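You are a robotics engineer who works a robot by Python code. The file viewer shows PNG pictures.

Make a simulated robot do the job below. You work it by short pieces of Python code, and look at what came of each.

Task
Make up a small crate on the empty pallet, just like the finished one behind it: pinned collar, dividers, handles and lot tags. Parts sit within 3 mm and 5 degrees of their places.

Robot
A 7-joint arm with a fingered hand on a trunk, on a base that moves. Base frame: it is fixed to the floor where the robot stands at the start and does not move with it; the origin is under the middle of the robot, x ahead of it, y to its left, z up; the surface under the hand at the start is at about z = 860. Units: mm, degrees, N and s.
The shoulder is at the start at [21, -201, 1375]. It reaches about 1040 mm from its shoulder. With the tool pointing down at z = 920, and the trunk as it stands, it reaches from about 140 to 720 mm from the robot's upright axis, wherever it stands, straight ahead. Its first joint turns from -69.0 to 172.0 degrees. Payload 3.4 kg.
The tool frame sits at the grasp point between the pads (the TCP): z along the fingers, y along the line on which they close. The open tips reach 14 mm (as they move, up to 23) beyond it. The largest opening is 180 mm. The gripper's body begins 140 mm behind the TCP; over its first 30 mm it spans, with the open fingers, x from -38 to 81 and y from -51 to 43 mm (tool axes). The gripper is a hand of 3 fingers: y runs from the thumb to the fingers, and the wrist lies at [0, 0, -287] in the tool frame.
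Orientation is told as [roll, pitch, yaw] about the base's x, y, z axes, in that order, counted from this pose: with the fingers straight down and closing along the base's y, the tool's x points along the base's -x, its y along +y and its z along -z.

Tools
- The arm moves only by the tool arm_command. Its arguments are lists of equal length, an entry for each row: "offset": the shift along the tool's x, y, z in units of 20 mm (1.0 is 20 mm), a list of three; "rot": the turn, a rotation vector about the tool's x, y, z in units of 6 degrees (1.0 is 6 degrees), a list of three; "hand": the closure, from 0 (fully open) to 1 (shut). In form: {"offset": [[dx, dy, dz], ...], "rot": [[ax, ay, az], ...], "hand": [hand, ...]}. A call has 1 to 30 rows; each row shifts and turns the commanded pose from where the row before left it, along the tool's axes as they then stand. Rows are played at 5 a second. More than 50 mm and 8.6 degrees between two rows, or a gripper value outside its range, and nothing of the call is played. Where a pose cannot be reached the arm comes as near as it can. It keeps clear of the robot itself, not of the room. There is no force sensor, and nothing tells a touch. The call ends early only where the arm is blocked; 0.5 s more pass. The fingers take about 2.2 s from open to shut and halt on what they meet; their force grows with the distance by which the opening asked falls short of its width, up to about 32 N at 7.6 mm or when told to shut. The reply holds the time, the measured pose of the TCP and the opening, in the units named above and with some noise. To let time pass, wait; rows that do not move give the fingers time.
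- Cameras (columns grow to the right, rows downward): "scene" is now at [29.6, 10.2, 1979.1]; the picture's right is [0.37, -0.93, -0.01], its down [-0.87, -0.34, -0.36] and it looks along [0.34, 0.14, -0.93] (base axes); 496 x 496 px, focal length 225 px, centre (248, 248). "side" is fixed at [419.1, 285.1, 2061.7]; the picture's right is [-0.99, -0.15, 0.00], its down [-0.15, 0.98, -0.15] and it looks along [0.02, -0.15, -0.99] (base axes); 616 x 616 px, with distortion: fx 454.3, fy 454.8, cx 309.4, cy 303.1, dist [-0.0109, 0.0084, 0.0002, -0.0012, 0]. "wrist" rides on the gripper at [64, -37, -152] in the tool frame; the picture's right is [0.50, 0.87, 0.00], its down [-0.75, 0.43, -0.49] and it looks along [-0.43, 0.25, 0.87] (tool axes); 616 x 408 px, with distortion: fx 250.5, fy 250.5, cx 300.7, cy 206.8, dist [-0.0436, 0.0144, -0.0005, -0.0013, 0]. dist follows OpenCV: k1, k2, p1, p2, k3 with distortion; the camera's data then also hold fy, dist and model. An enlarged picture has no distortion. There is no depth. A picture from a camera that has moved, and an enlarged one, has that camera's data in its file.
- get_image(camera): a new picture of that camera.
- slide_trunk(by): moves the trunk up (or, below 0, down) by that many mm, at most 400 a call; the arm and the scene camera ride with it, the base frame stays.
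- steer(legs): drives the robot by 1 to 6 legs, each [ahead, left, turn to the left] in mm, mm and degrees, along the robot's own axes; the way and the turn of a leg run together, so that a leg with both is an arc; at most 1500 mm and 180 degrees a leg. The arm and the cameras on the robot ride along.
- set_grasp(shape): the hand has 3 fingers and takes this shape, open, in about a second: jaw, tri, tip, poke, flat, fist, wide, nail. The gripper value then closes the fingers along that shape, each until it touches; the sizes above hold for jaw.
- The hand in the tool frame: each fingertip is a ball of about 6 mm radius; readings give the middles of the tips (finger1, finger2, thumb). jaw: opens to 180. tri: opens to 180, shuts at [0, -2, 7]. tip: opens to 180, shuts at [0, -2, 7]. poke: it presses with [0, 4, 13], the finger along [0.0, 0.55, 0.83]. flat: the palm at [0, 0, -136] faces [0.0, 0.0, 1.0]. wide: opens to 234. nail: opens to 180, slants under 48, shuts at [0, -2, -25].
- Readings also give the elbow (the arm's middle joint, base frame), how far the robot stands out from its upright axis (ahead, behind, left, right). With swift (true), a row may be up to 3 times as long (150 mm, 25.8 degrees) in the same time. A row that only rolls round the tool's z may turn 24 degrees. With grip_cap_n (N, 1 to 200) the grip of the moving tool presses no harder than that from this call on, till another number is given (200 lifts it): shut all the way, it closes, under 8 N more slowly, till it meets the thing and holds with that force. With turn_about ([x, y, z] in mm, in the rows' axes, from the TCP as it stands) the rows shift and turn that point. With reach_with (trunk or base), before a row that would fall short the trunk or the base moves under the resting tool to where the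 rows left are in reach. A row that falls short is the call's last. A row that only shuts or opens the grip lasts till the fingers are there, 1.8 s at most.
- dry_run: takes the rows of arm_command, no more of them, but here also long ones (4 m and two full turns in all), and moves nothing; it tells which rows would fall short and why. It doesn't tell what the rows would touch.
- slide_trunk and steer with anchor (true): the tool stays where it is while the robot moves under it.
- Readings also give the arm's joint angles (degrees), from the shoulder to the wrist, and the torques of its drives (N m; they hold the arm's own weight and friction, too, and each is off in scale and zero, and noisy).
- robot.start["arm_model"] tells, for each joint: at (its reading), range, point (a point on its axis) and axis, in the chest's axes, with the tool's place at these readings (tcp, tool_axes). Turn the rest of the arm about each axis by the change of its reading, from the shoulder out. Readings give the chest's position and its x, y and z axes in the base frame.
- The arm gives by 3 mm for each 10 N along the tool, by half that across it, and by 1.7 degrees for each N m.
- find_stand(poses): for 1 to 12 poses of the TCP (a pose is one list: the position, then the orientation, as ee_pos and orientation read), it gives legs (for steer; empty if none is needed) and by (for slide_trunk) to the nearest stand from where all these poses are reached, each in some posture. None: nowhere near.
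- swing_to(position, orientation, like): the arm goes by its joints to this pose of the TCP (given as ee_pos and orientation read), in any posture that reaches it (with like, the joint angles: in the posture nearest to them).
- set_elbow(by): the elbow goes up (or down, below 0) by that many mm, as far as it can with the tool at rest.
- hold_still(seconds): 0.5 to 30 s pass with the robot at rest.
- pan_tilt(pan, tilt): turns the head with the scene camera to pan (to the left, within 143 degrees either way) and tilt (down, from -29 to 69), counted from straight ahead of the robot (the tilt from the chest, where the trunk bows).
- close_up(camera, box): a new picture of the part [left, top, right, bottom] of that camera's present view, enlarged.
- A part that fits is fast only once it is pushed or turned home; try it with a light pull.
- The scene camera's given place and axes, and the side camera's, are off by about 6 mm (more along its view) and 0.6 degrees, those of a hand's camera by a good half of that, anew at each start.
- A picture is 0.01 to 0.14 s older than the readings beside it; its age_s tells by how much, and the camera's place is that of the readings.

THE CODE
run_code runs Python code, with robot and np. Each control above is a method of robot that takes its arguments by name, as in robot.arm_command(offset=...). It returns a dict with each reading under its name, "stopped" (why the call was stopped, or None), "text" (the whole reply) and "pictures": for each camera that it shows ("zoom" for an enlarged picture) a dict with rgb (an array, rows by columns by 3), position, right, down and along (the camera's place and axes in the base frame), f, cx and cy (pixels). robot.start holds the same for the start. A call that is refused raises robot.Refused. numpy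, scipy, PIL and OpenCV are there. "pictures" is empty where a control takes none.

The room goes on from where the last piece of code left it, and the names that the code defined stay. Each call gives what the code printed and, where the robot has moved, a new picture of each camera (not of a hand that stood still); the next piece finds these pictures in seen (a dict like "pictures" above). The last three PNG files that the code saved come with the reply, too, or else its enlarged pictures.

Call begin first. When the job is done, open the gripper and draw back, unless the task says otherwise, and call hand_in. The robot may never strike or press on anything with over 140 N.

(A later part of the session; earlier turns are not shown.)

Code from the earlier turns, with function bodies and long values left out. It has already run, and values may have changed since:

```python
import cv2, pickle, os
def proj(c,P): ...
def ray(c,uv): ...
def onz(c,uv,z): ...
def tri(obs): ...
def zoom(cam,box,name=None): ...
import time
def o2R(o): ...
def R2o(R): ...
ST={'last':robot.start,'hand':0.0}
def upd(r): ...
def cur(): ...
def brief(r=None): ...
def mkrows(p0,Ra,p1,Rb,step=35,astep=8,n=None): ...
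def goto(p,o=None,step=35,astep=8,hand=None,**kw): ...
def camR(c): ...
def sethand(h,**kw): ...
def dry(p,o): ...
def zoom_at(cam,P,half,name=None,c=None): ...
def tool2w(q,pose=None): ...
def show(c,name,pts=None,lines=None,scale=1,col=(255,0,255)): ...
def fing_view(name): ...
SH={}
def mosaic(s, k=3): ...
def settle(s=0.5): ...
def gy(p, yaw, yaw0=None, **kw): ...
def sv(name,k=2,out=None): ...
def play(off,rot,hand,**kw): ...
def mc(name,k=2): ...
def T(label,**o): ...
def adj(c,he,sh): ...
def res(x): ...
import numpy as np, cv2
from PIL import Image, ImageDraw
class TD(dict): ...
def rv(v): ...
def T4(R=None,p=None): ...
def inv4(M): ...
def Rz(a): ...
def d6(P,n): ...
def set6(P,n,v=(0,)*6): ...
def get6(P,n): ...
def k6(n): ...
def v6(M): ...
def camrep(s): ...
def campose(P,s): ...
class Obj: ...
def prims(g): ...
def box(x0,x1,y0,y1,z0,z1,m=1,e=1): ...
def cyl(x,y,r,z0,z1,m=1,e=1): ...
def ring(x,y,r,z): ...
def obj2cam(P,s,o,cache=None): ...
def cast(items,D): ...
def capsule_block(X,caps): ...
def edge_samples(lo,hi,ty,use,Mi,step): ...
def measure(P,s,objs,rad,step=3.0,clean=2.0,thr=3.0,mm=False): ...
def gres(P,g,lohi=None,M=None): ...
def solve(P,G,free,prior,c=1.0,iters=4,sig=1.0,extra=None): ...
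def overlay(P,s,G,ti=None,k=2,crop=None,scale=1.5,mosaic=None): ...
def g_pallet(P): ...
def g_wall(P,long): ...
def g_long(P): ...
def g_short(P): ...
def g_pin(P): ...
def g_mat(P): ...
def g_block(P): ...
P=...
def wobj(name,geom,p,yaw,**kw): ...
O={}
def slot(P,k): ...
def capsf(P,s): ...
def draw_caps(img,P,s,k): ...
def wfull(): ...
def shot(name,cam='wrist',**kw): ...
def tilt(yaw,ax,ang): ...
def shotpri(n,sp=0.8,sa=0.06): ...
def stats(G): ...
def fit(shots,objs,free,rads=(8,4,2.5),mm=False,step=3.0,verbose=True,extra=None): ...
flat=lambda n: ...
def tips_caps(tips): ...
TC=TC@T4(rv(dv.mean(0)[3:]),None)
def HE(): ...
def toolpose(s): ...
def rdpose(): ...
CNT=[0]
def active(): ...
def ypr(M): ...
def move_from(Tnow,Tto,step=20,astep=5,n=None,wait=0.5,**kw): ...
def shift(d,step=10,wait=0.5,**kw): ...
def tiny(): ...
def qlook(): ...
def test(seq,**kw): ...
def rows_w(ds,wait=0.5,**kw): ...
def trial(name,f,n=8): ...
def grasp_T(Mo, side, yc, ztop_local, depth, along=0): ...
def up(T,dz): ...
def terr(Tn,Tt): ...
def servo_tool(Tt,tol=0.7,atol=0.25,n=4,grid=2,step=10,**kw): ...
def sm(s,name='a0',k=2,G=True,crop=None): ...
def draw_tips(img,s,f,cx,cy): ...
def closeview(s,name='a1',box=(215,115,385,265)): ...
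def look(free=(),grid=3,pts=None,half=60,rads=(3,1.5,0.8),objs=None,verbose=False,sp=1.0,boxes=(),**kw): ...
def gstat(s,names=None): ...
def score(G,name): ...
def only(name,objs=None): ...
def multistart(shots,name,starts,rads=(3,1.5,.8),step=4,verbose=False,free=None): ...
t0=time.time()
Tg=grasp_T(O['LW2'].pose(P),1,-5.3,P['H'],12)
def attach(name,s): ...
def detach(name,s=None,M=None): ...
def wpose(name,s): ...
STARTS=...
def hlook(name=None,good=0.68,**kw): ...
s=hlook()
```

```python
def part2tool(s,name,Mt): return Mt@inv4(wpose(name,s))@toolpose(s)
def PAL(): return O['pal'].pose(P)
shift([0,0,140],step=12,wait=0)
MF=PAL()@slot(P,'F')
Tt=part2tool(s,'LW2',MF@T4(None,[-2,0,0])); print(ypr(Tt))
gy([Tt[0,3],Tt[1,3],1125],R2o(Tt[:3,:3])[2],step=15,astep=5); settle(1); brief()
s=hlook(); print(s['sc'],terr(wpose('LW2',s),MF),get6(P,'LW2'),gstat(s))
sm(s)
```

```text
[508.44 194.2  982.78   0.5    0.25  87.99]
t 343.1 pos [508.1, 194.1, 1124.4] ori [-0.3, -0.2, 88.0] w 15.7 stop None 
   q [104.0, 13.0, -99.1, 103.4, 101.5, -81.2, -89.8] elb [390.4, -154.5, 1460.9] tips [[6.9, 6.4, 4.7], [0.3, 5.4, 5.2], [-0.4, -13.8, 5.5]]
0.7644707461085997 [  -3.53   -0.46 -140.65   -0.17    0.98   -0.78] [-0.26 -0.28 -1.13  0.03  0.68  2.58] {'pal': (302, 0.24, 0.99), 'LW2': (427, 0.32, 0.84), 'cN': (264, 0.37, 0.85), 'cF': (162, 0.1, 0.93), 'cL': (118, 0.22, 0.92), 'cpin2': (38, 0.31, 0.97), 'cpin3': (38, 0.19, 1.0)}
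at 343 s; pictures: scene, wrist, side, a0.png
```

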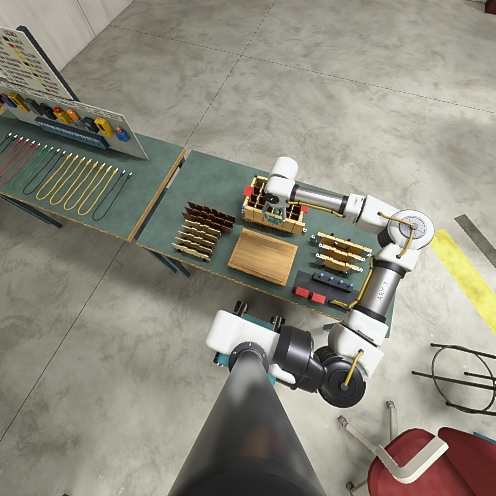

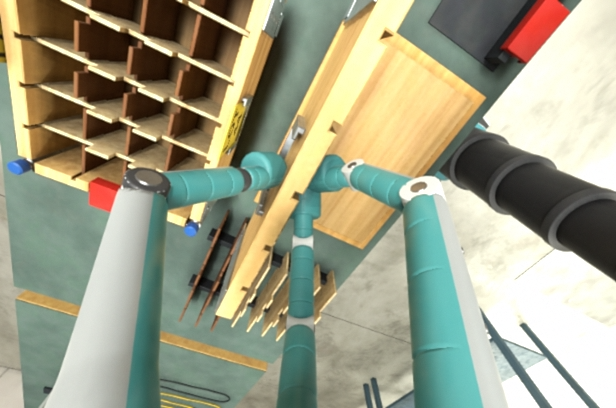

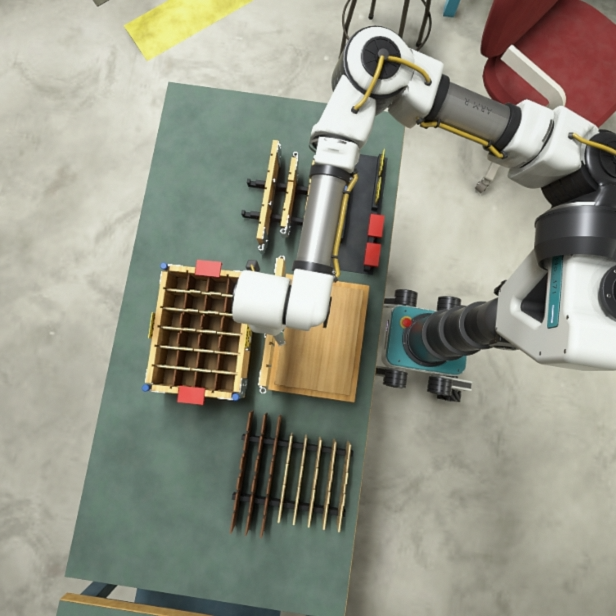

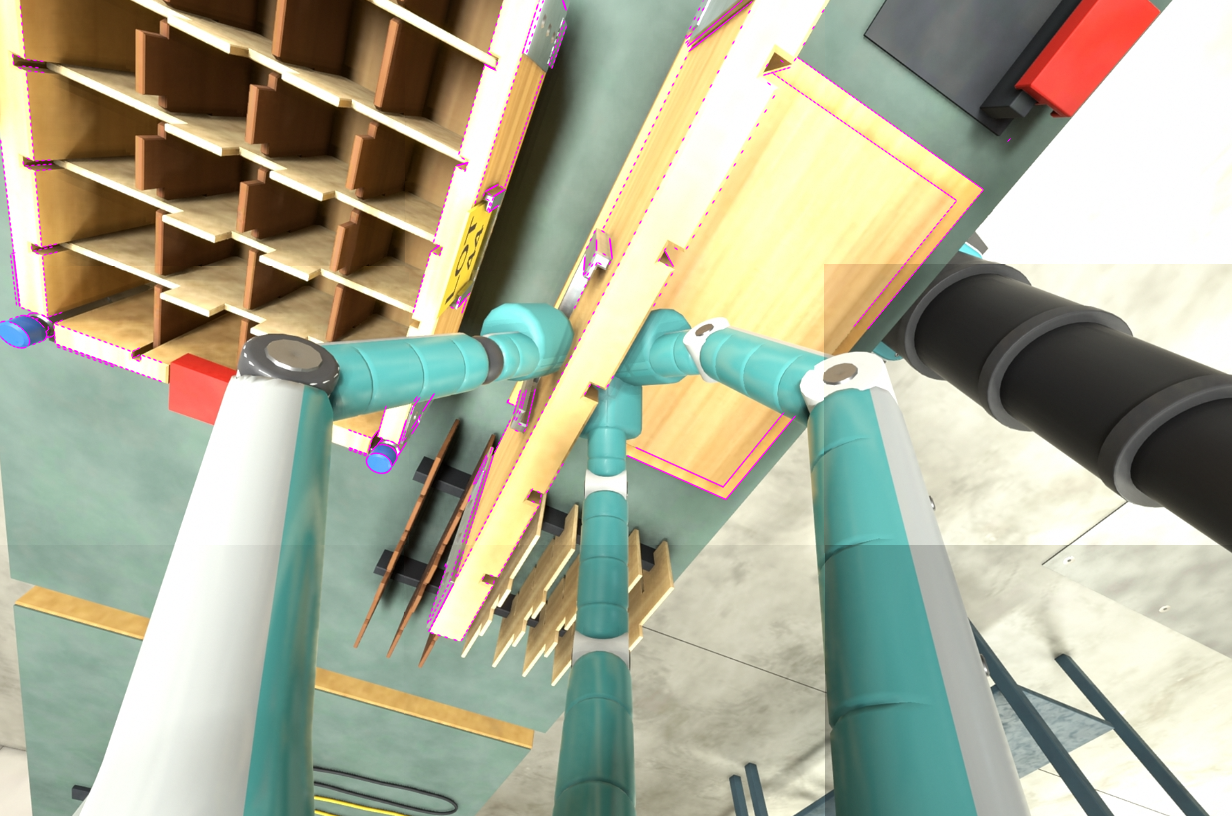

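```python
def side_shot(s,pts,half=52):
    n='L%ds'%CNT[0]; SH[n]={'cam':'side','full':SH['side0']['full'],'rd':s['rd'],'name':n,'capsf':capsf,'mate':s,'pics':[]}
    f=SH['side0']['full']
    for Pw in pts:
        u,v=proj(f,Pw)[0]; SH[n]['pics'].append(zoom('side',[u-half,v-half,u+half,v+half]))
    return SH[n]
def prune():
    for k in list(SH):
        if k[0]=='L' and int(k[1:].rstrip('sh'))<CNT[0]-30: SH.pop(k)
def look(free=(),grid=3,pts=None,half=60,rads=(3,1.5,0.8),objs=None,verbose=False,sp=1.0,boxes=(),**kw):
    CNT[0]+=1; n='L%d'%CNT[0]
    s=shot(n,grid=grid,pts=pts,half=half); shotpri(n,sp,0.08)
    for b in boxes: s['pics'].append(zoom('wrist',b))
    G,sd=fit([n],objs or active(),k6('S'+n)+list(free),rads=rads,mm=True,verbose=verbose,**kw)
    s['G']=G; s['sd']=sd; ST['look']=s; prune()
    return s
def hlook(name=None,good=0.68,side=None,starts=None,**kw):
    name=name or ST['held']
    o=O[name]; ob=[q if q.name!=name else Obj(name,o.geom,o.pose,o.held,False) for q in active()]
    s=look(objs=ob,**kw); b=get6(P,name); names=[s['name']]
    if side is not None:
        M=wpose(name,s); s['side']=side_shot(s,[(M@np.r_[q,1])[:3] for q in side]); names.append(s['side']['name'])
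    sc=multistart(names,name,STARTS[:1])
    if sc<good: set6(P,name,b); sc=multistart(names,name,starts or STARTS)
    s['G'],s['sd']=fit(names,active(),k6('S'+s['name'])+k6(name),rads=(.8,),mm=True,verbose=False); s['sc']=sc
    return s
def lerr(M,Mt): return v6(inv4(Mt)@M)
def servo_part(Mt,tol=(.5,.5,1.2),atol=(.35,.5,.2),n=5,step=10,name=None,gain=1.0,**kw):
    name=name or ST['held']
    for i in range(n):
        s=hlook(name,**kw); M=wpose(name,s); e=lerr(M,Mt); print('  off',e,'sc %.2f'%s['sc'])
        okp=(np.abs(e[:3])<tol).all(); oka=(np.abs(e[3:])<atol).all()
        if (okp and oka) or i==n-1: break
        if s['sc']<0.4: print('poor fit'); break
        Tn=toolpose(s)
        if oka: Tt=Tn.copy(); Tt[:3,3]+=(Mt[:3,3]-M[:3,3])*gain
        else: Tt=Mt@inv4(M)@Tn
        move_from(Tn,Tt,step=step)
    return s
WB=[(150,0,430,187),(170,180,380,340),(330,0,616,200),(20,0,300,187)]
SL_=[(0,-110,45),(0,110,45)]
move_from(toolpose(s),part2tool(s,'LW2',MF@T4(None,[-2,0,22])),step=12)
s=servo_part(MF@T4(None,[-2,0,20]),n=3,grid=None,boxes=WB,side=SL_)
print(gstat(s)); print([(g['s']['cam'],g['o'].name,len(g['r']),np.median(np.abs(g['r'])).round(2)) for g in s['G'] if g['o'].name in('LW2','pal')])
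def sidev(s,name='a1',scale=1.0):
    sd=s['side']; Image.fromarray(np.concatenate([overlay(P,sd,s['G'],ti=i,scale=scale) for i in range(len(sd['pics']))],1)).save(name+'.png')
sidev(s)
```

```text
off [0.03 1.32 2.74 0.33 0.11 0.1 ] sc 0.69
  off [ 0.2   0.14 -0.06  0.4   0.14  0.12] sc 0.70
  off [-0.57  0.73  0.14  0.43  0.18  0.11] sc 0.71
{'pal': (77, 0.16, 0.99), 'LW2': (78, 0.28, 0.9), 'cpal': (51, 0.04, 1.0), 'cN': (79, 0.67, 0.7), 'LW1': (12, 0.13, 0.92), 'cL': (36, 0.28, 1.0), 'cpin3': (16, 0.2, 0.94)}
[('wrist', 'pal', 289, np.float64(0.34)), ('wrist', 'LW2', 429, np.float64(0.37)), ('side', 'pal', 77, np.float64(0.16)), ('side', 'LW2', 78, np.float64(0.28))]
at 349 s; pictures: scene, wrist, side, a1.png
```

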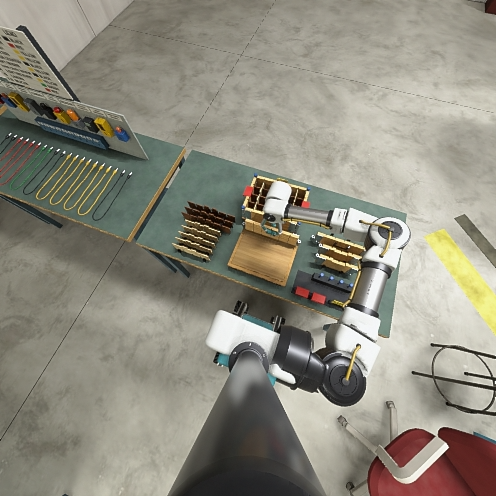

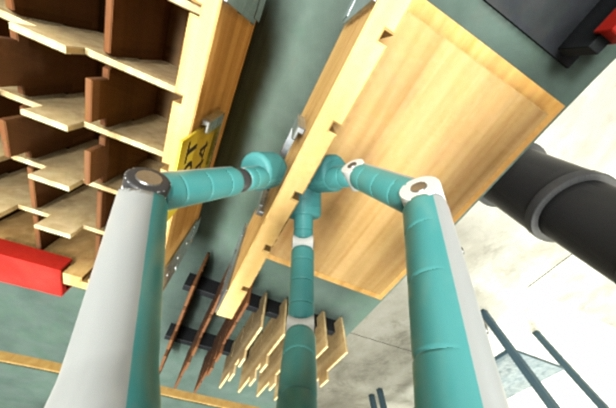

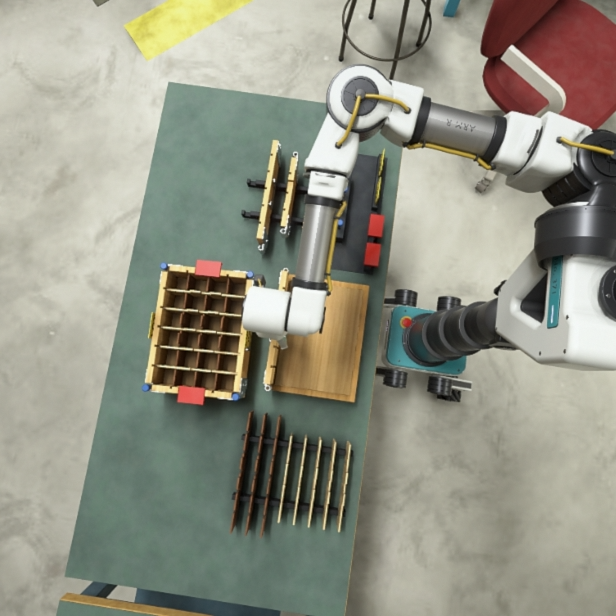

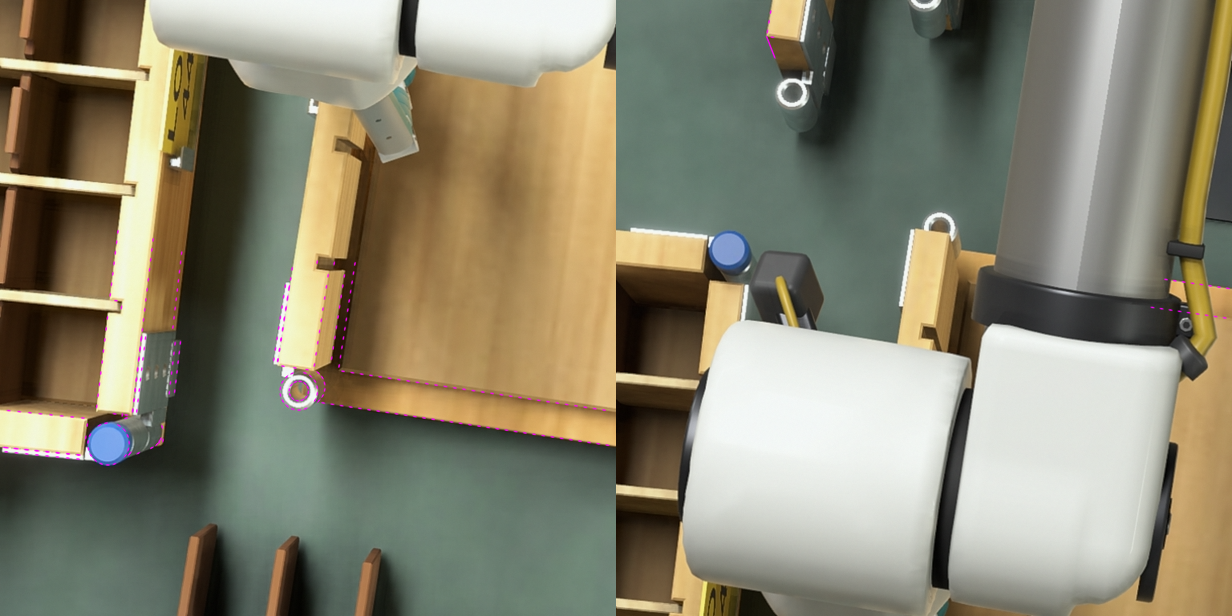

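```python
def nudge(s,Mt,step=4,name=None,rot=False,**kw):
    name=name or ST['held']; M=wpose(name,s); Tn=toolpose(s)
    if rot: Tt=Mt@inv4(M)@Tn
    else: Tt=Tn.copy(); Tt[:3,3]+=Mt[:3,3]-M[:3,3]
    return move_from(Tn,Tt,step=step,**kw)
KW=dict(grid=None,boxes=WB,side=SL_)
def rep(s,Mt,name=None):
    name=name or ST['held']; print('  off',lerr(wpose(name,s),Mt),'sc %.2f'%s['sc'],'inhand',get6(P,name),'tq',ST['last']['joint torques'][:4])
nudge(s,MF@T4(None,[-2,0,3.5])); s=hlook(**KW); rep(s,MF)
nudge(s,MF@T4(None,[-0.5,0,2.5])); s=hlook(**KW); rep(s,MF)
sidev(s); sm(s,crop=(300,0,900,700))
```

```text
off [-1.39  0.5   2.97  0.25 -0.06  0.16] sc 0.69 inhand [-0.35  0.45 -0.56  0.36  0.55  2.97] tq [25.05, 0.92, 10.26, -0.1]
  off [-1.45  0.65  3.27  0.38 -0.    0.14] sc 0.70 inhand [-0.39  0.63 -0.35  0.49  0.6   2.95] tq [25.08, 0.69, 10.35, -0.2]
at 351 s; pictures: scene, wrist, side, a1.png, a0.png
```

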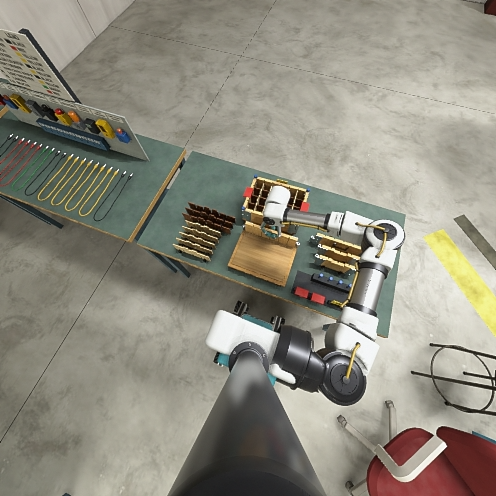

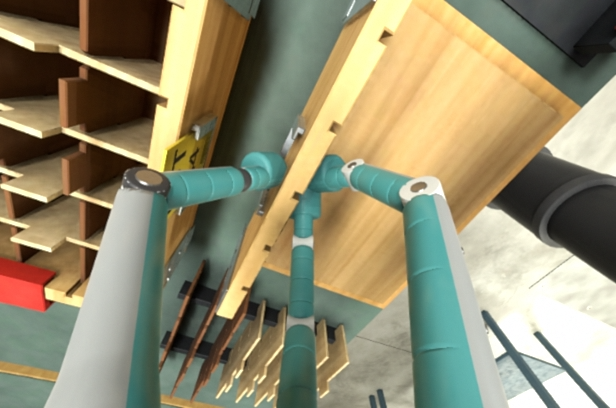

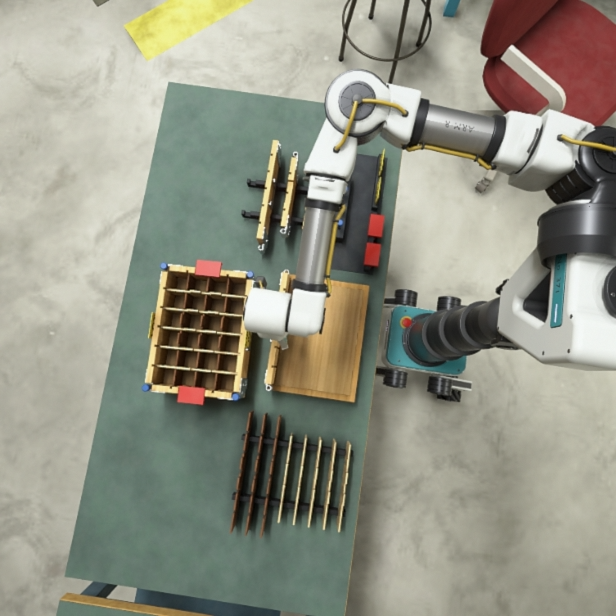

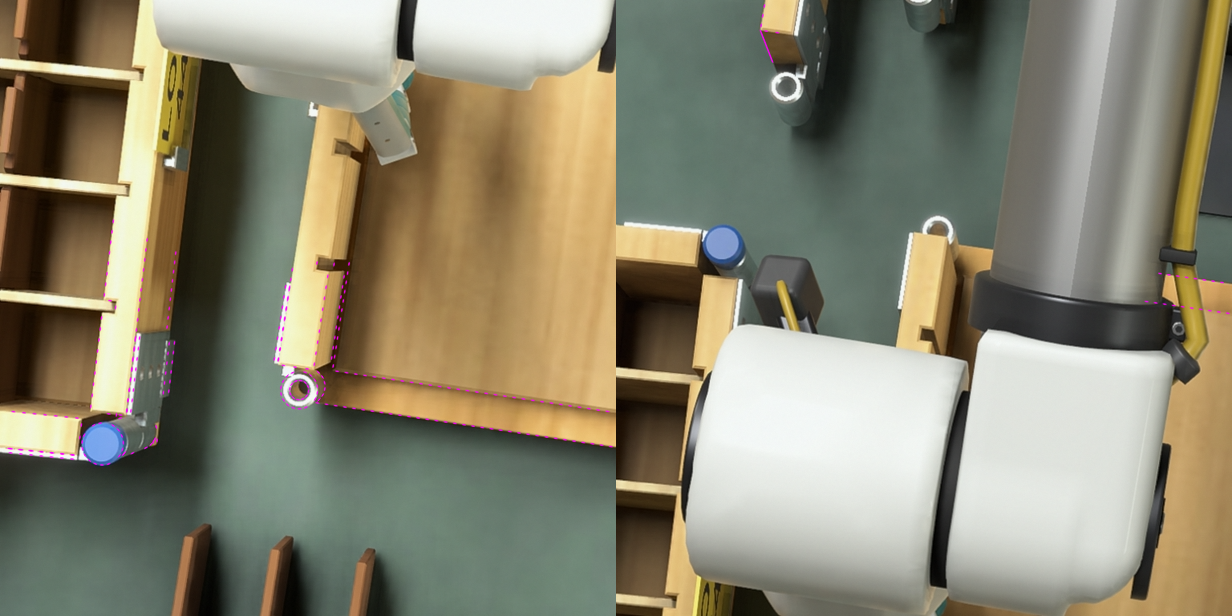

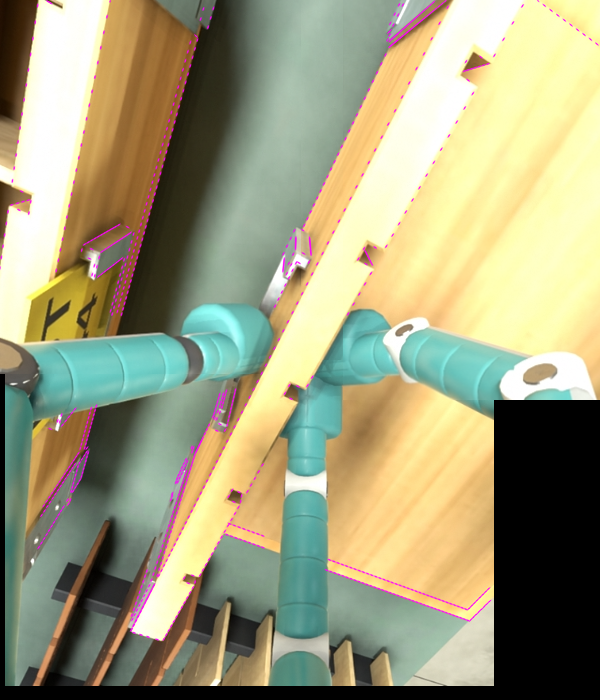

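```python
ST['CMD']=None; ST['hist']=[]
def play(off,rot,hand,**kw):
    if ST['CMD'] is None: ST['CMD']=rdpose()
    for i in range(0,len(off),30):
        r=upd(robot.arm_command(offset=off[i:i+30],rot=rot[i:i+30],hand=hand[i:i+30],**kw))
        for a,b in zip(off[i:i+30],rot[i:i+30]): ST['CMD']=ST['CMD']@T4(rv(np.array(b)*6),np.array(a)*20)
        known=('t:','ee_pos','orientation','grip_width','shape','fingertips','joint angles','joint torques','elbow','joints allow','trunk travel','robot x','stands out','chest ','head pan')
        extra=[l for l in r['text'].split('\n') if not l.startswith(known)]
        if extra: print('NOTE',extra)
        if r['stopped'] or extra:
            ST['CMD']=None; ST['hist']=[]
            if r['stopped']: print('STOPPED',r['stopped'])
            raise RuntimeError('move ended early')
    return r
def note_true(s):
    if ST['CMD'] is None: ST['CMD']=toolpose(s); ST['hist']=[]
    p=toolpose(s)[:3,3]; h=ST['hist']
    if h and np.linalg.norm(h[-1][0]-p)<0.35: return
    h.append((p,p-ST['CMD'][:3,3]))
    ST['hist']=[q for q in h[-3:] if np.linalg.norm(q[0]-p)<40]
def bias():
    h=ST['hist'][::-1]; w=np.array([.55,.3,.15])[:len(h)]
    return sum(q[1]*a for q,a in zip(h,w))/w.sum()
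def fine(s,Tt,step=4,wait=0.5,wig=2.0,rot=False):
    # move so that the true tool pose becomes Tt, allowing for commands that were not carried out
    note_true(s); Tn=toolpose(s)
    d=Tt[:3,3]-bias()-ST['CMD'][:3,3]
    Rb=Tt[:3,:3] if rot else Tn[:3,:3]
    if np.linalg.norm(Tt[:3,3]-Tn[:3,3])<2 and wig:
        p1=Tn[:3,3]+d*[1,1,0]+[0,0,wig]
        o1,r1=mkrows(Tn[:3,3],Tn[:3,:3],p1,Rb,step,3); o2,r2=mkrows(p1,Rb,Tn[:3,3]+d,Rb,step,3); off,ro=o1+o2,r1+r2
    else: off,ro=mkrows(Tn[:3,3],Tn[:3,:3],Tn[:3,3]+d,Rb,step,3)
    r=play(off,ro,[ST['hand']]*len(off))
    return settle(wait) if wait else r
def nudge(s,Mt,name=None,rot=False,**kw):
    name=name or ST['held']; M=wpose(name,s); Tn=toolpose(s)
    if rot: Tt=Mt@inv4(M)@Tn
    else: Tt=Tn.copy(); Tt[:3,3]+=Mt[:3,3]-M[:3,3]
    return fine(s,Tt,rot=rot,**kw)
def servo_part(Mt,tol=(.5,.5,1.2),atol=(.5,.6,.3),n=5,step=10,name=None,s=None,**kw):
    name=name or ST['held']
    for i in range(n):
        if s is None or i>0: s=hlook(name,**kw)
        M=wpose(name,s); e=lerr(M,Mt); print('  off',e,'sc %.2f'%s['sc'])
        okp=(np.abs(e[:3])<tol).all(); oka=(np.abs(e[3:])<atol).all()
        if (okp and oka) or i==n-1: break
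        if s['sc']<0.4: print('poor fit'); break
        nudge(s,Mt,name=name,rot=not oka,step=step)
    return s
nudge(s,MF@T4(None,[-0.6,0.3,1.2]),wig=0); s=hlook(**KW); rep(s,MF)
s=servo_part(MF@T4(None,[0,0,1.2]),tol=(.4,.35,.9),atol=(.7,.7,.4),n=5,s=s,**KW); rep(s,MF)
sidev(s)
```

```text
off [-0.52 -0.31  1.18  0.28  0.04  0.13] sc 0.70 inhand [-0.47  0.55 -0.28  0.41  0.65  2.94] tq [24.88, 0.64, 10.23, -0.12]
  off [-0.52 -0.31 -0.02  0.28  0.04  0.13] sc 0.70
  off [ 0.43 -1.53 -0.42  0.07  0.1   0.04] sc 0.66
  off [ 0.48 -0.78 -1.05 -0.16  0.06  0.03] sc 0.64
  off [ 0.34  0.16 -1.14 -0.17  0.18  0.05] sc 0.67
  off [ 0.36  0.49 -0.05  0.21  0.44  0.03] sc 0.67
  off [0.36 0.49 1.15 0.21 0.44 0.03] sc 0.67 inhand [-0.9   0.35 -0.46  0.28  0.99  2.86] tq [24.21, 1.37, 10.11, 0.26]
at 357 s; pictures: scene, wrist, side, a1.png
```

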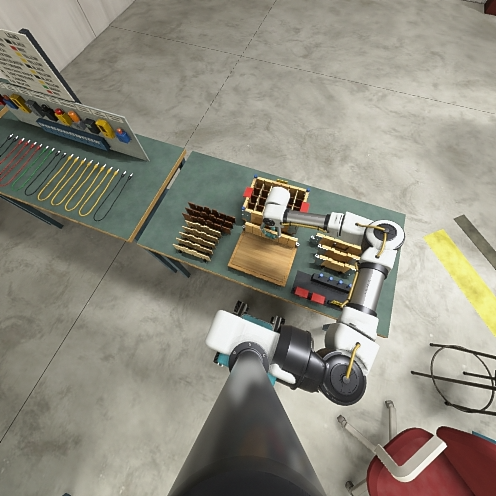

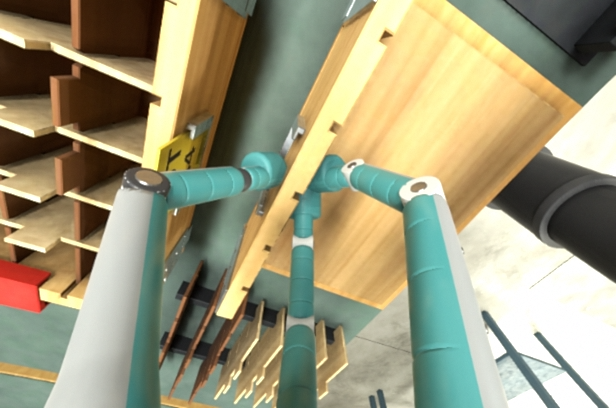

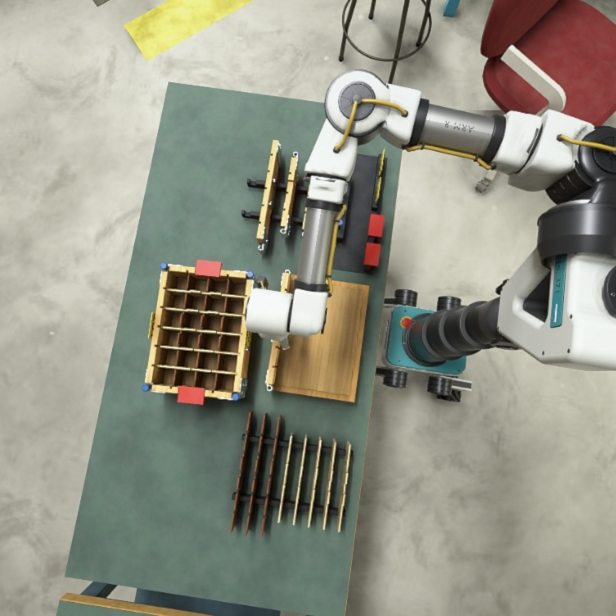

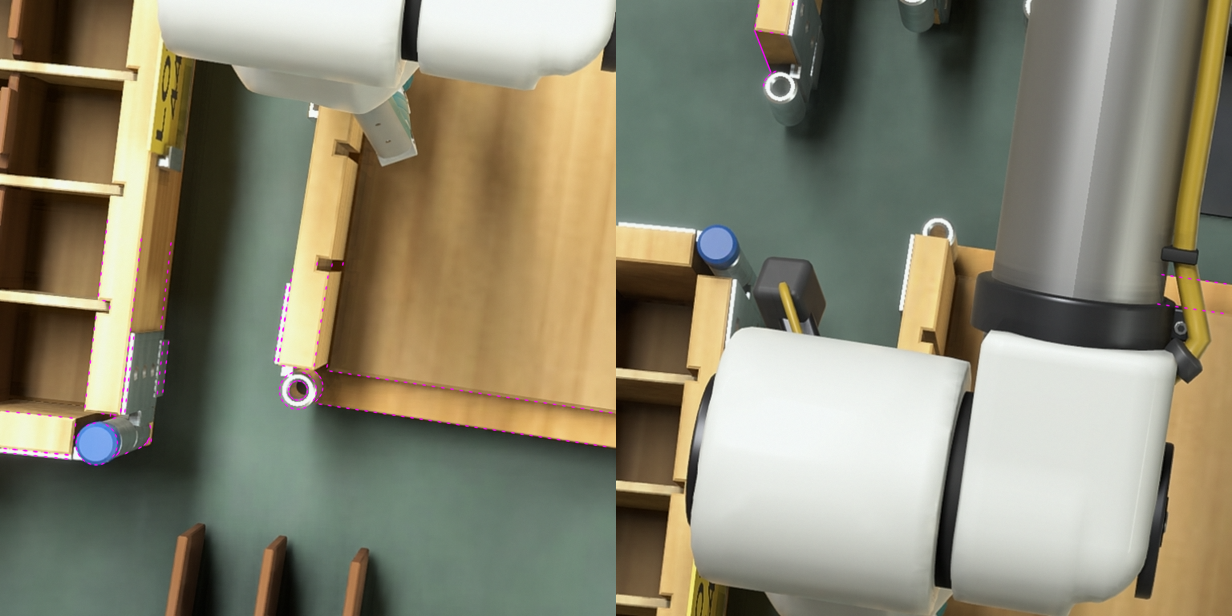

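```python
nudge(s,MF@T4(None,[-0.1,0.1,-0.8]),wig=0); s=hlook(**KW); rep(s,MF)
e=lerr(wpose('LW2',s),MF)
if abs(e[1])<0.6 and e[2]<0.5:
    detach('LW2',s)
    sethand(0.86); settle(.5); brief()
    s=hlook('LW2',**KW); rep(s,MF,'LW2')
    sethand(0.76); settle(.5)
    s=hlook('LW2',**KW); rep(s,MF,'LW2')
sidev(s)
```

```text
off [ 0.29 -0.7   0.29 -0.12  0.16  0.02] sc 0.68 inhand [-0.55  0.02 -0.36 -0.01  0.72  2.87] tq [24.96, 0.56, 10.27, 0.06]
at 358 s; pictures: scene, wrist, side, a1.png
```

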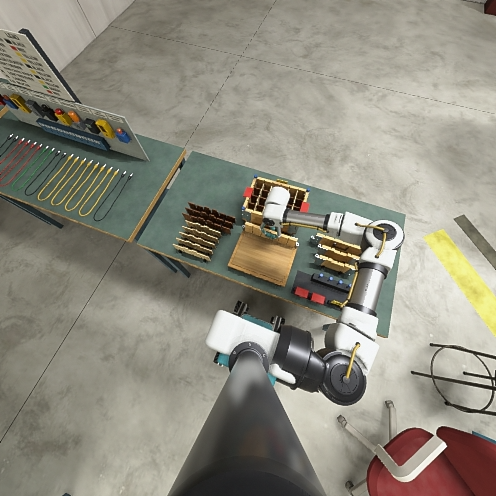

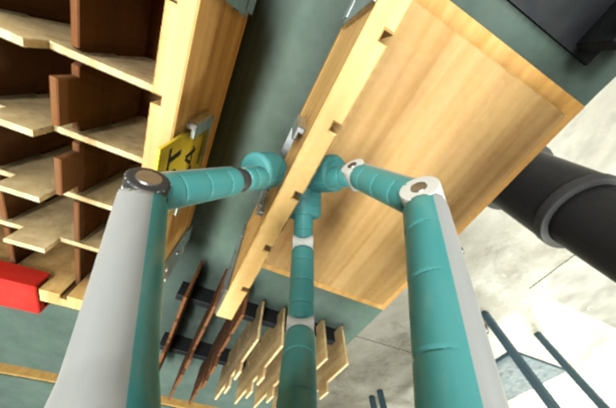

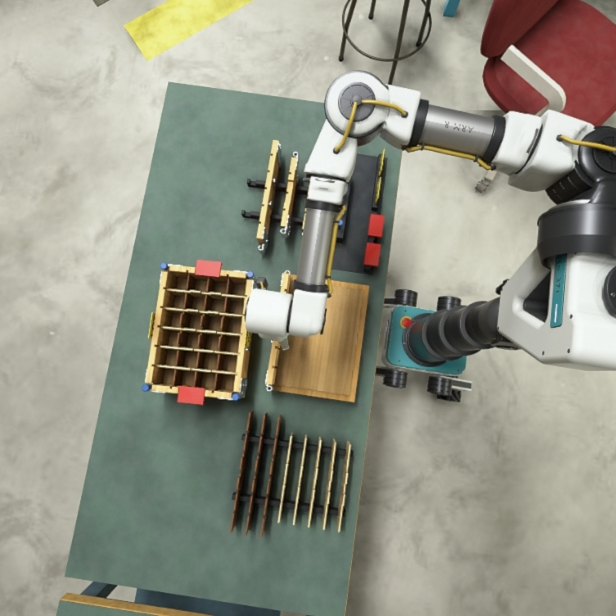

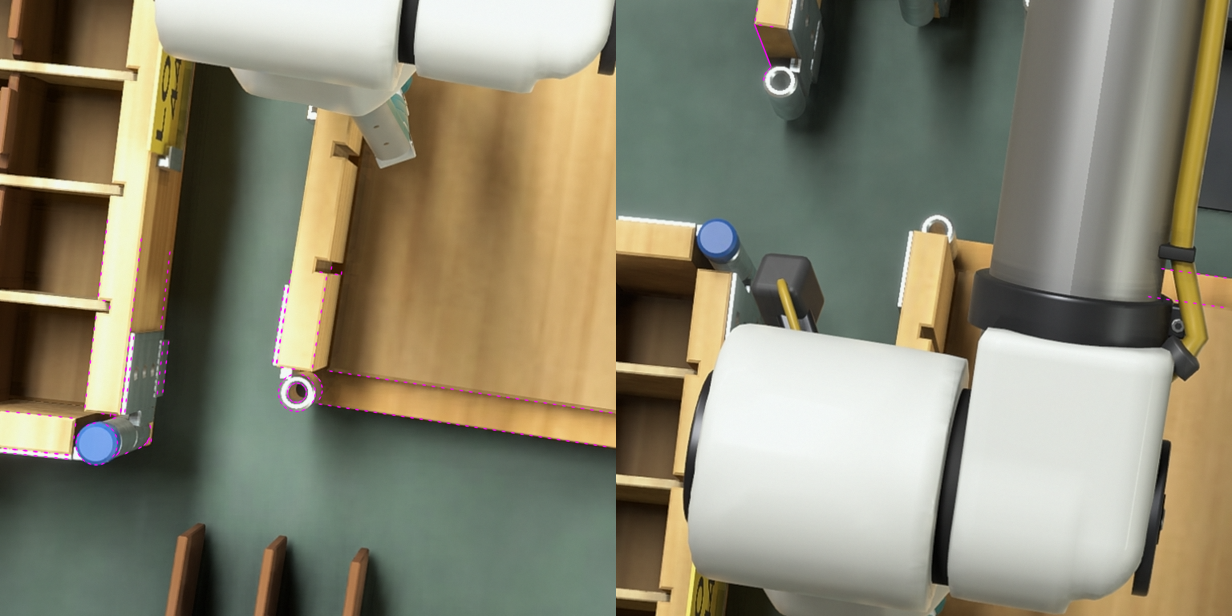

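```python
def seat(s,Mt,name,ty=0.4,n=5,**kw):
    for i in range(n):
        e=lerr(wpose(name,s),Mt)
        if abs(e[1])<ty and e[2]<0.6 and -0.5<e[0]<0.7: break
        nudge(s,Mt@T4(None,[0.1,0,max(e[2]-0.6,-0.6) if e[2]<0.6 else -0.3]),wig=1.2 if i else 0); s=hlook(name,**kw); rep(s,Mt,name)
    return s
s=seat(s,MF,'LW2',**KW)
e=lerr(wpose('LW2',s),MF)
if abs(e[1])<0.6 and e[2]<0.7:
    detach('LW2',s)
    sethand(0.86); settle(.5); brief()
    s=hlook('LW2',**KW); rep(s,MF,'LW2')
    sethand(0.76); settle(.5)
    s=hlook('LW2',**KW); rep(s,MF,'LW2')
sidev(s)
```

```text
off [ 0.28  0.17  0.2  -0.09 -0.01  0.05] sc 0.67 inhand [-0.34 -0.03 -0.27  0.01  0.57  2.88] tq [23.89, 1.8, 8.81, 0.02]
t 361.3 pos [505.9, 193.5, 980.5] ori [0.6, -0.1, 87.1] w 20.7 stop None 
   q [91.7, 11.0, -108.5, 100.9, 88.4, -71.9, -87.4] elb [406.8, -140.8, 1384.6] tips [[10.2, 7.7, 5.4], [-4.4, 7.8, 6.2], [0.2, -16.4, 6.1]]
  off [ 0.28  0.13  0.18 -0.13  0.23  0.04] sc 0.69 inhand [ 0.   -0.04 -0.02 -0.04  0.24 -0.  ] tq [23.05, 0.15, 8.7, 0.39]
  off [ 0.2   0.3   0.34 -0.01 -0.11  0.03] sc 0.72 inhand [-0.08  0.13  0.14  0.08 -0.1  -0.02] tq [23.61, 1.33, 8.99, -0.01]
at 363 s; pictures: scene, wrist, side, a1.png
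```

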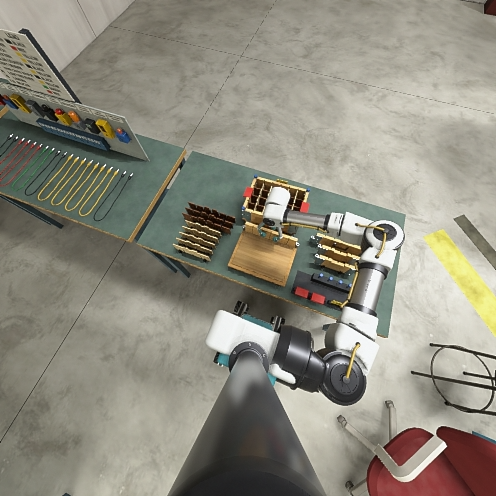

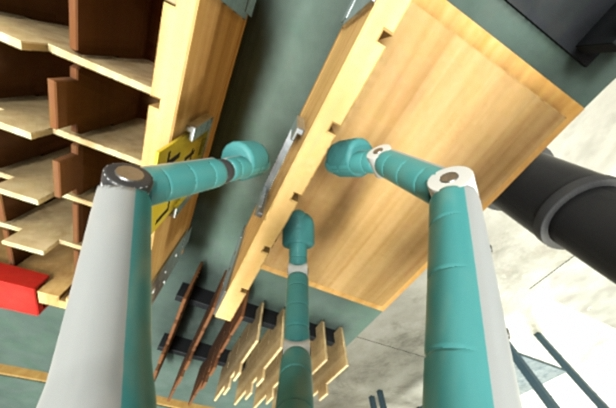

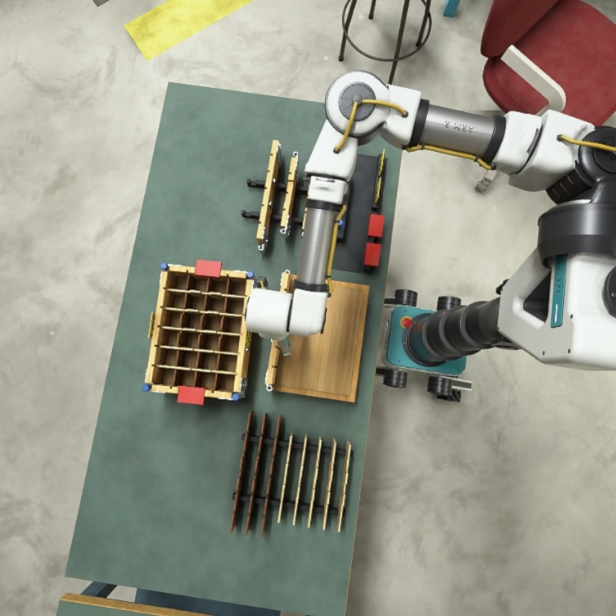

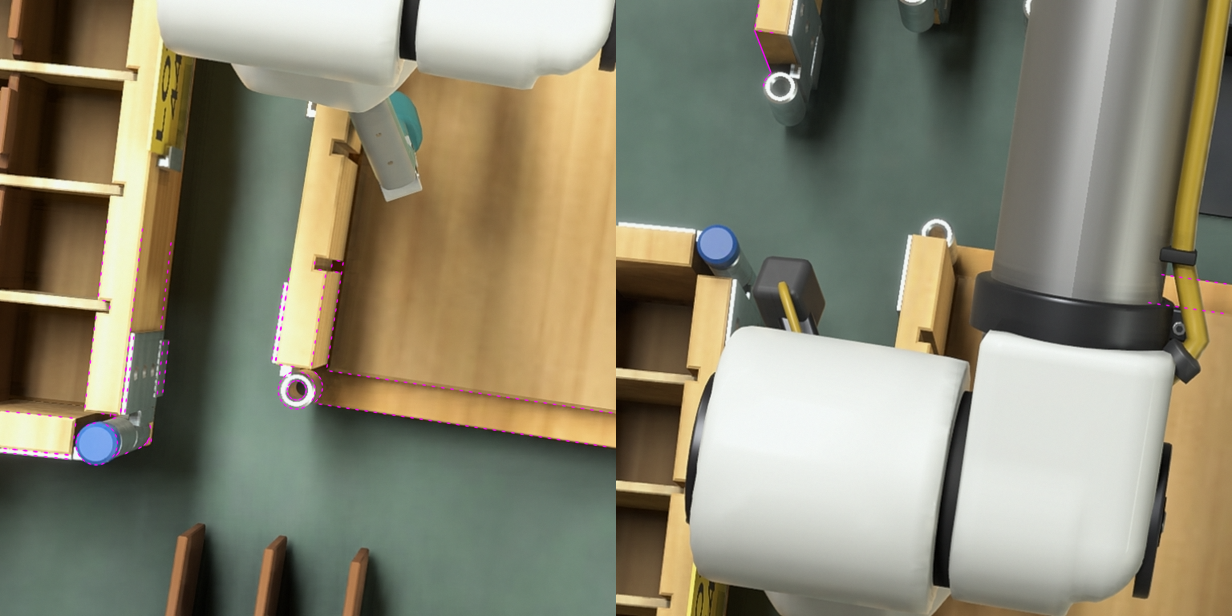

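```python
def save():
    pickle.dump(dict(P=dict(P),poses={k:(o.pose(P),o.held) for k,o in O.items()},TC=TC),open('state.pkl','wb'))
def approach(name,side,yc,ztop,depth,h_open,zsafe=1090,along=0,pre=42,yaw=None,free=True):
    Tg=grasp_T(O[name].pose(P),side,yc,ztop,depth,along); y=R2o(Tg[:3,:3])[2]
    if yaw is not None: y+=360*round((yaw-y)/360)
    p=cur()[0]
    if p[2]<zsafe-5: shift([0,0,zsafe-p[2]],step=12,wait=0)
    ST['hand']=h_open
    gy([Tg[0,3],Tg[1,3],zsafe],y,step=20,astep=6); goto(up(Tg,pre)[:3,3],Tg[:3,:3],step=15); settle(.5)
    s=hlook(name,grid=2); Tg=grasp_T(O[name].pose(P),side,yc,ztop,depth,along)
    e=terr(toolpose(s),up(Tg,pre)); print('  above',e,'sc %.2f'%s['sc'],v6(O[name].pose(P)))
    return s,Tg
def to_tool(s,Tt,tol=0.7,atol=0.6,n=3,step=5,**kw):
    for i in range(n):
        e=terr(toolpose(s),Tt)
        if np.abs(e[:2]).max()<tol and abs(e[2])<1.5 and np.abs(e[3:]).max()<atol: break
        fine(s,Tt,step=step,rot=np.abs(e[3:]).max()>atol*0.7,wig=1.5); s=look(**(kw or dict(grid=2))); print('  tool err',terr(toolpose(s),Tt))
    return s
s,Tg=approach('LW1',1,-4.8,P['H'],12,0.8)
s=to_tool(s,up(Tg,36)@T4(None,[0,1.5,0]),tol=1.0)
s=to_tool(s,Tg,tol=0.7); brief()
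sethand(0.89); settle(.5); brief()
s=hlook('LW1'); print(s['sc'],v6(O['LW1'].pose(P))); attach('LW1',s)
shift([0,0,30],step=5); brief()
s=hlook(); print(s['sc'],v6(wpose('LW1',s)),get6(P,'LW1'))
settle(4); s=hlook(); print(s['sc'],v6(wpose('LW1',s)),get6(P,'LW1')); brief()
sm(s,crop=(300,0,900,700)); save()
```

```text
above [-2.51  0.65 -0.3   0.03  0.12  0.37] sc 0.85 [ 596.25 -154.85  877.12    0.06   -0.12    0.48]
  tool err [ 0.35 -1.29  0.04  0.03  0.11  0.36]
  tool err [-0.26 -0.38 -0.94  0.01  0.13  0.37]
  tool err [ 1.09  0.41  0.86 -0.    0.1   0.37]
  tool err [-0.03 -0.08  0.59  0.01  0.1   0.36]
t 380.9 pos [600.5, -154.7, 952.9] ori [0.0, -0.1, -90.0] w 35.5 stop None 
   q [95.5, 43.9, -117.4, 96.9, 90.8, -66.1, 51.6] elb [316.1, -341.7, 1386.0] tips [[19.7, 11.4, 6.4], [-20.5, 12.3, 6.8], [0.1, -23.9, 7.3]]
t 382.8 pos [600.7, -154.8, 952.6] ori [0.0, -0.1, -90.0] w 22.5 stop None 
   q [95.5, 43.9, -117.4, 96.9, 90.8, -66.0, 51.6] elb [316.1, -341.7, 1386.0] tips [[8.2, 4.8, 3.6], [-7.7, 5.6, 5.6], [-0.3, -15.6, 5.9]]
0.7728860978580555 [ 596.32 -154.85  877.03    0.     -0.78    0.48]
t 384.9 pos [600.5, -154.6, 983.6] ori [0.0, -0.1, -90.0] w 21.4 stop None 
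   q [97.8, 44.8, -115.9, 98.4, 92.3, -69.1, 51.5] elb [310.9, -347.5, 1400.7] tips [[9.1, 4.8, 5.4], [-8.7, 4.6, 6.0], [-0.1, -17.2, 6.0]]
0.744285664628295 [ 595.57 -154.71  905.93   -0.17    0.03    0.48] [-1.3  -0.18 -1.72 -0.15  0.85  0.03]
0.4097648882534867 [ 598.87 -155.21  904.76   -0.69   -1.75    0.84] [ 2.2  -0.8  -3.78 -0.67 -0.96  0.38]
t 388.9 pos [601.4, -154.1, 985.1] ori [0.0, -0.1, -90.0] w 18.9 stop None 
   q [97.9, 44.8, -115.8, 98.3, 92.4, -69.2, 51.5] elb [310.9, -347.5, 1400.7] tips [[7.4, 7.3, 5.5], [-8.6, 8.0, 5.3], [0.0, -15.7, 7.3]]
at 389 s; pictures: scene, wrist, side, a0.png
```

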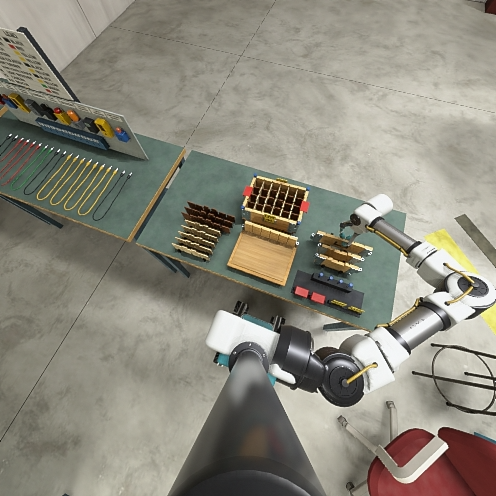

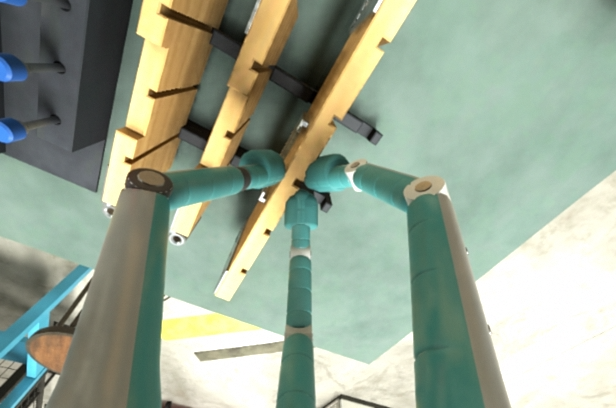

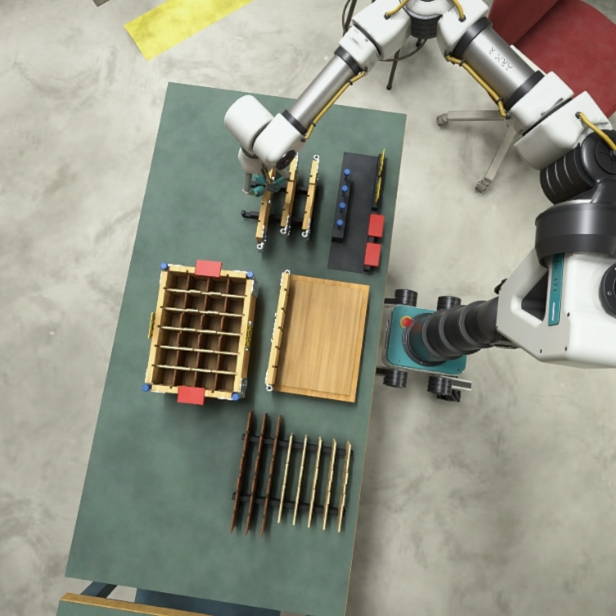

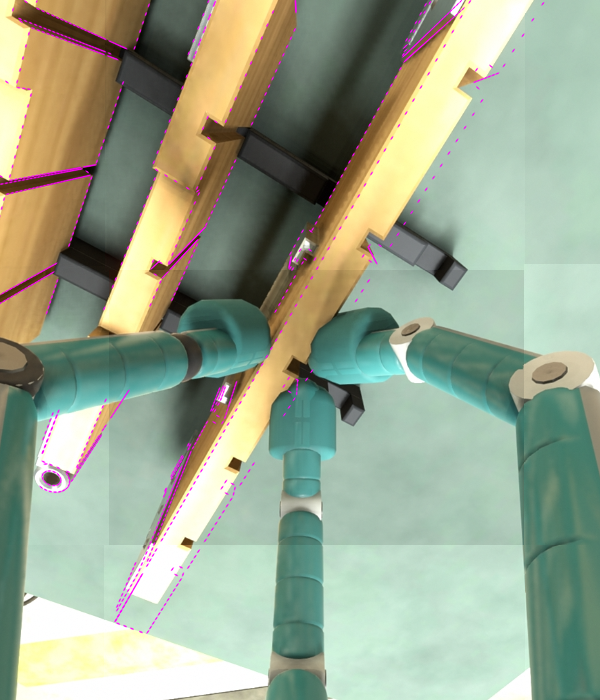

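```python
set6(P,'LW1')
print(multistart([s['name']],'LW1',[(0,0,z,0,0,0) for z in range(-33,-4,4)],verbose=True))
print(v6(wpose('LW1',s)))
s['G'],_=fit([s['name']],active(),k6('LW1'),rads=(.8,),mm=True); sm(s,crop=(300,0,900,700))
```

```text
(0, 0, -33, 0, 0, 0) [  3.64   2.37 -37.41   1.49  -1.97  -0.05] 0.27
(0, 0, -29, 0, 0, 0) [  2.43   1.84 -19.77   0.92  -1.28  -0.14] 0.38
(0, 0, -25, 0, 0, 0) [  2.55   1.19 -18.09   0.48  -1.36  -0.08] 0.49
(0, 0, -21, 0, 0, 0) [  2.95   0.46 -17.8   -0.01  -1.19   0.29] 0.79
(0, 0, -17, 0, 0, 0) [  2.97   0.47 -17.79  -0.01  -1.2    0.29] 0.79
(0, 0, -13, 0, 0, 0) [  3.     0.15 -16.92  -0.2   -1.31   0.28] 0.73
(0, 0, -9, 0, 0, 0) [  3.14   0.16 -16.71  -0.18  -1.44   0.28] 0.65
(0, 0, -5, 0, 0, 0) [  2.88  -0.92 -13.41  -0.47  -1.7    0.23] 0.4
0.7931970984103515
[ 599.8  -153.95  890.75   -0.03   -1.98    0.75]
{'L98': (1257, 0.3)}
at 389 s; pictures: a0.png
```

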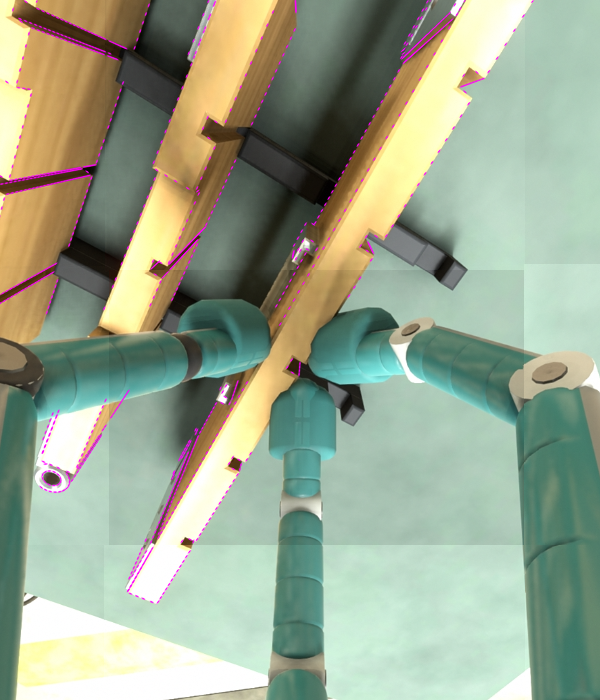

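```python
detach('LW1',s)
shift([-1,0,-15],step=3); brief()
s=look(objs=[o for o in active() if o.name!='LW1']+[Obj('LW1',g_long,O['LW1'].pose,False,False)])
b=get6(P,'LW1')
print(multistart([s['name']],'LW1',[(0,0,0,0,0,0),(0,0,0,0,-1,0),(0,0,0,0,1,0),(-3.5,0,-13.7,0,2,0),(-3.5,0,-13.7,0,1,0),(0,0,-7,0,0,0)],verbose=True))
print(v6(O['LW1'].pose(P)),ypr(toolpose(s)))
s['G'],_=fit([s['name']],active(),k6('LW1'),rads=(.8,),mm=True); sm(s,crop=(300,0,900,700))
```

```text
t 391.2 pos [598.0, -154.9, 970.9] ori [0.0, 0.0, -89.9] w 18.7 stop None 
   q [97.3, 44.4, -117.1, 98.0, 91.9, -67.5, 51.6] elb [311.8, -344.9, 1398.4] tips [[6.7, 6.8, 4.9], [-7.2, 6.7, 4.9], [0.0, -16.1, 7.1]]
(0, 0, 0, 0, 0, 0) [ 0.41 -0.71 -1.05 -0.35 -1.19 -0.12] 0.42
(0, 0, 0, 0, -1, 0) [ 0.27 -0.07 -0.38 -0.11 -1.95 -0.03] 0.68
(0, 0, 0, 0, 1, 0) [ 0.79  0.28  0.11  0.17 -0.35 -0.02] 0.24
(-3.5, 0, -13.7, 0, 2, 0) [ 0.15  1.03 -3.6   0.2  -1.51 -0.03] 0.59
(-3.5, 0, -13.7, 0, 1, 0) [-0.19  1.18 -1.48  0.82 -1.57  0.06] 0.57
(0, 0, -7, 0, 0, 0) [ 1.2  -0.55 -9.74  0.53 -1.24  0.15] 0.49
0.6816305039434563
[ 600.1  -153.98  890.45   -0.08   -3.95    0.73] [ 599.67 -154.64  970.55    0.08   -0.03  -89.87]
{'L99': (1188, 0.28)}
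at 391 s; pictures: scene, wrist, side, a0.png
```

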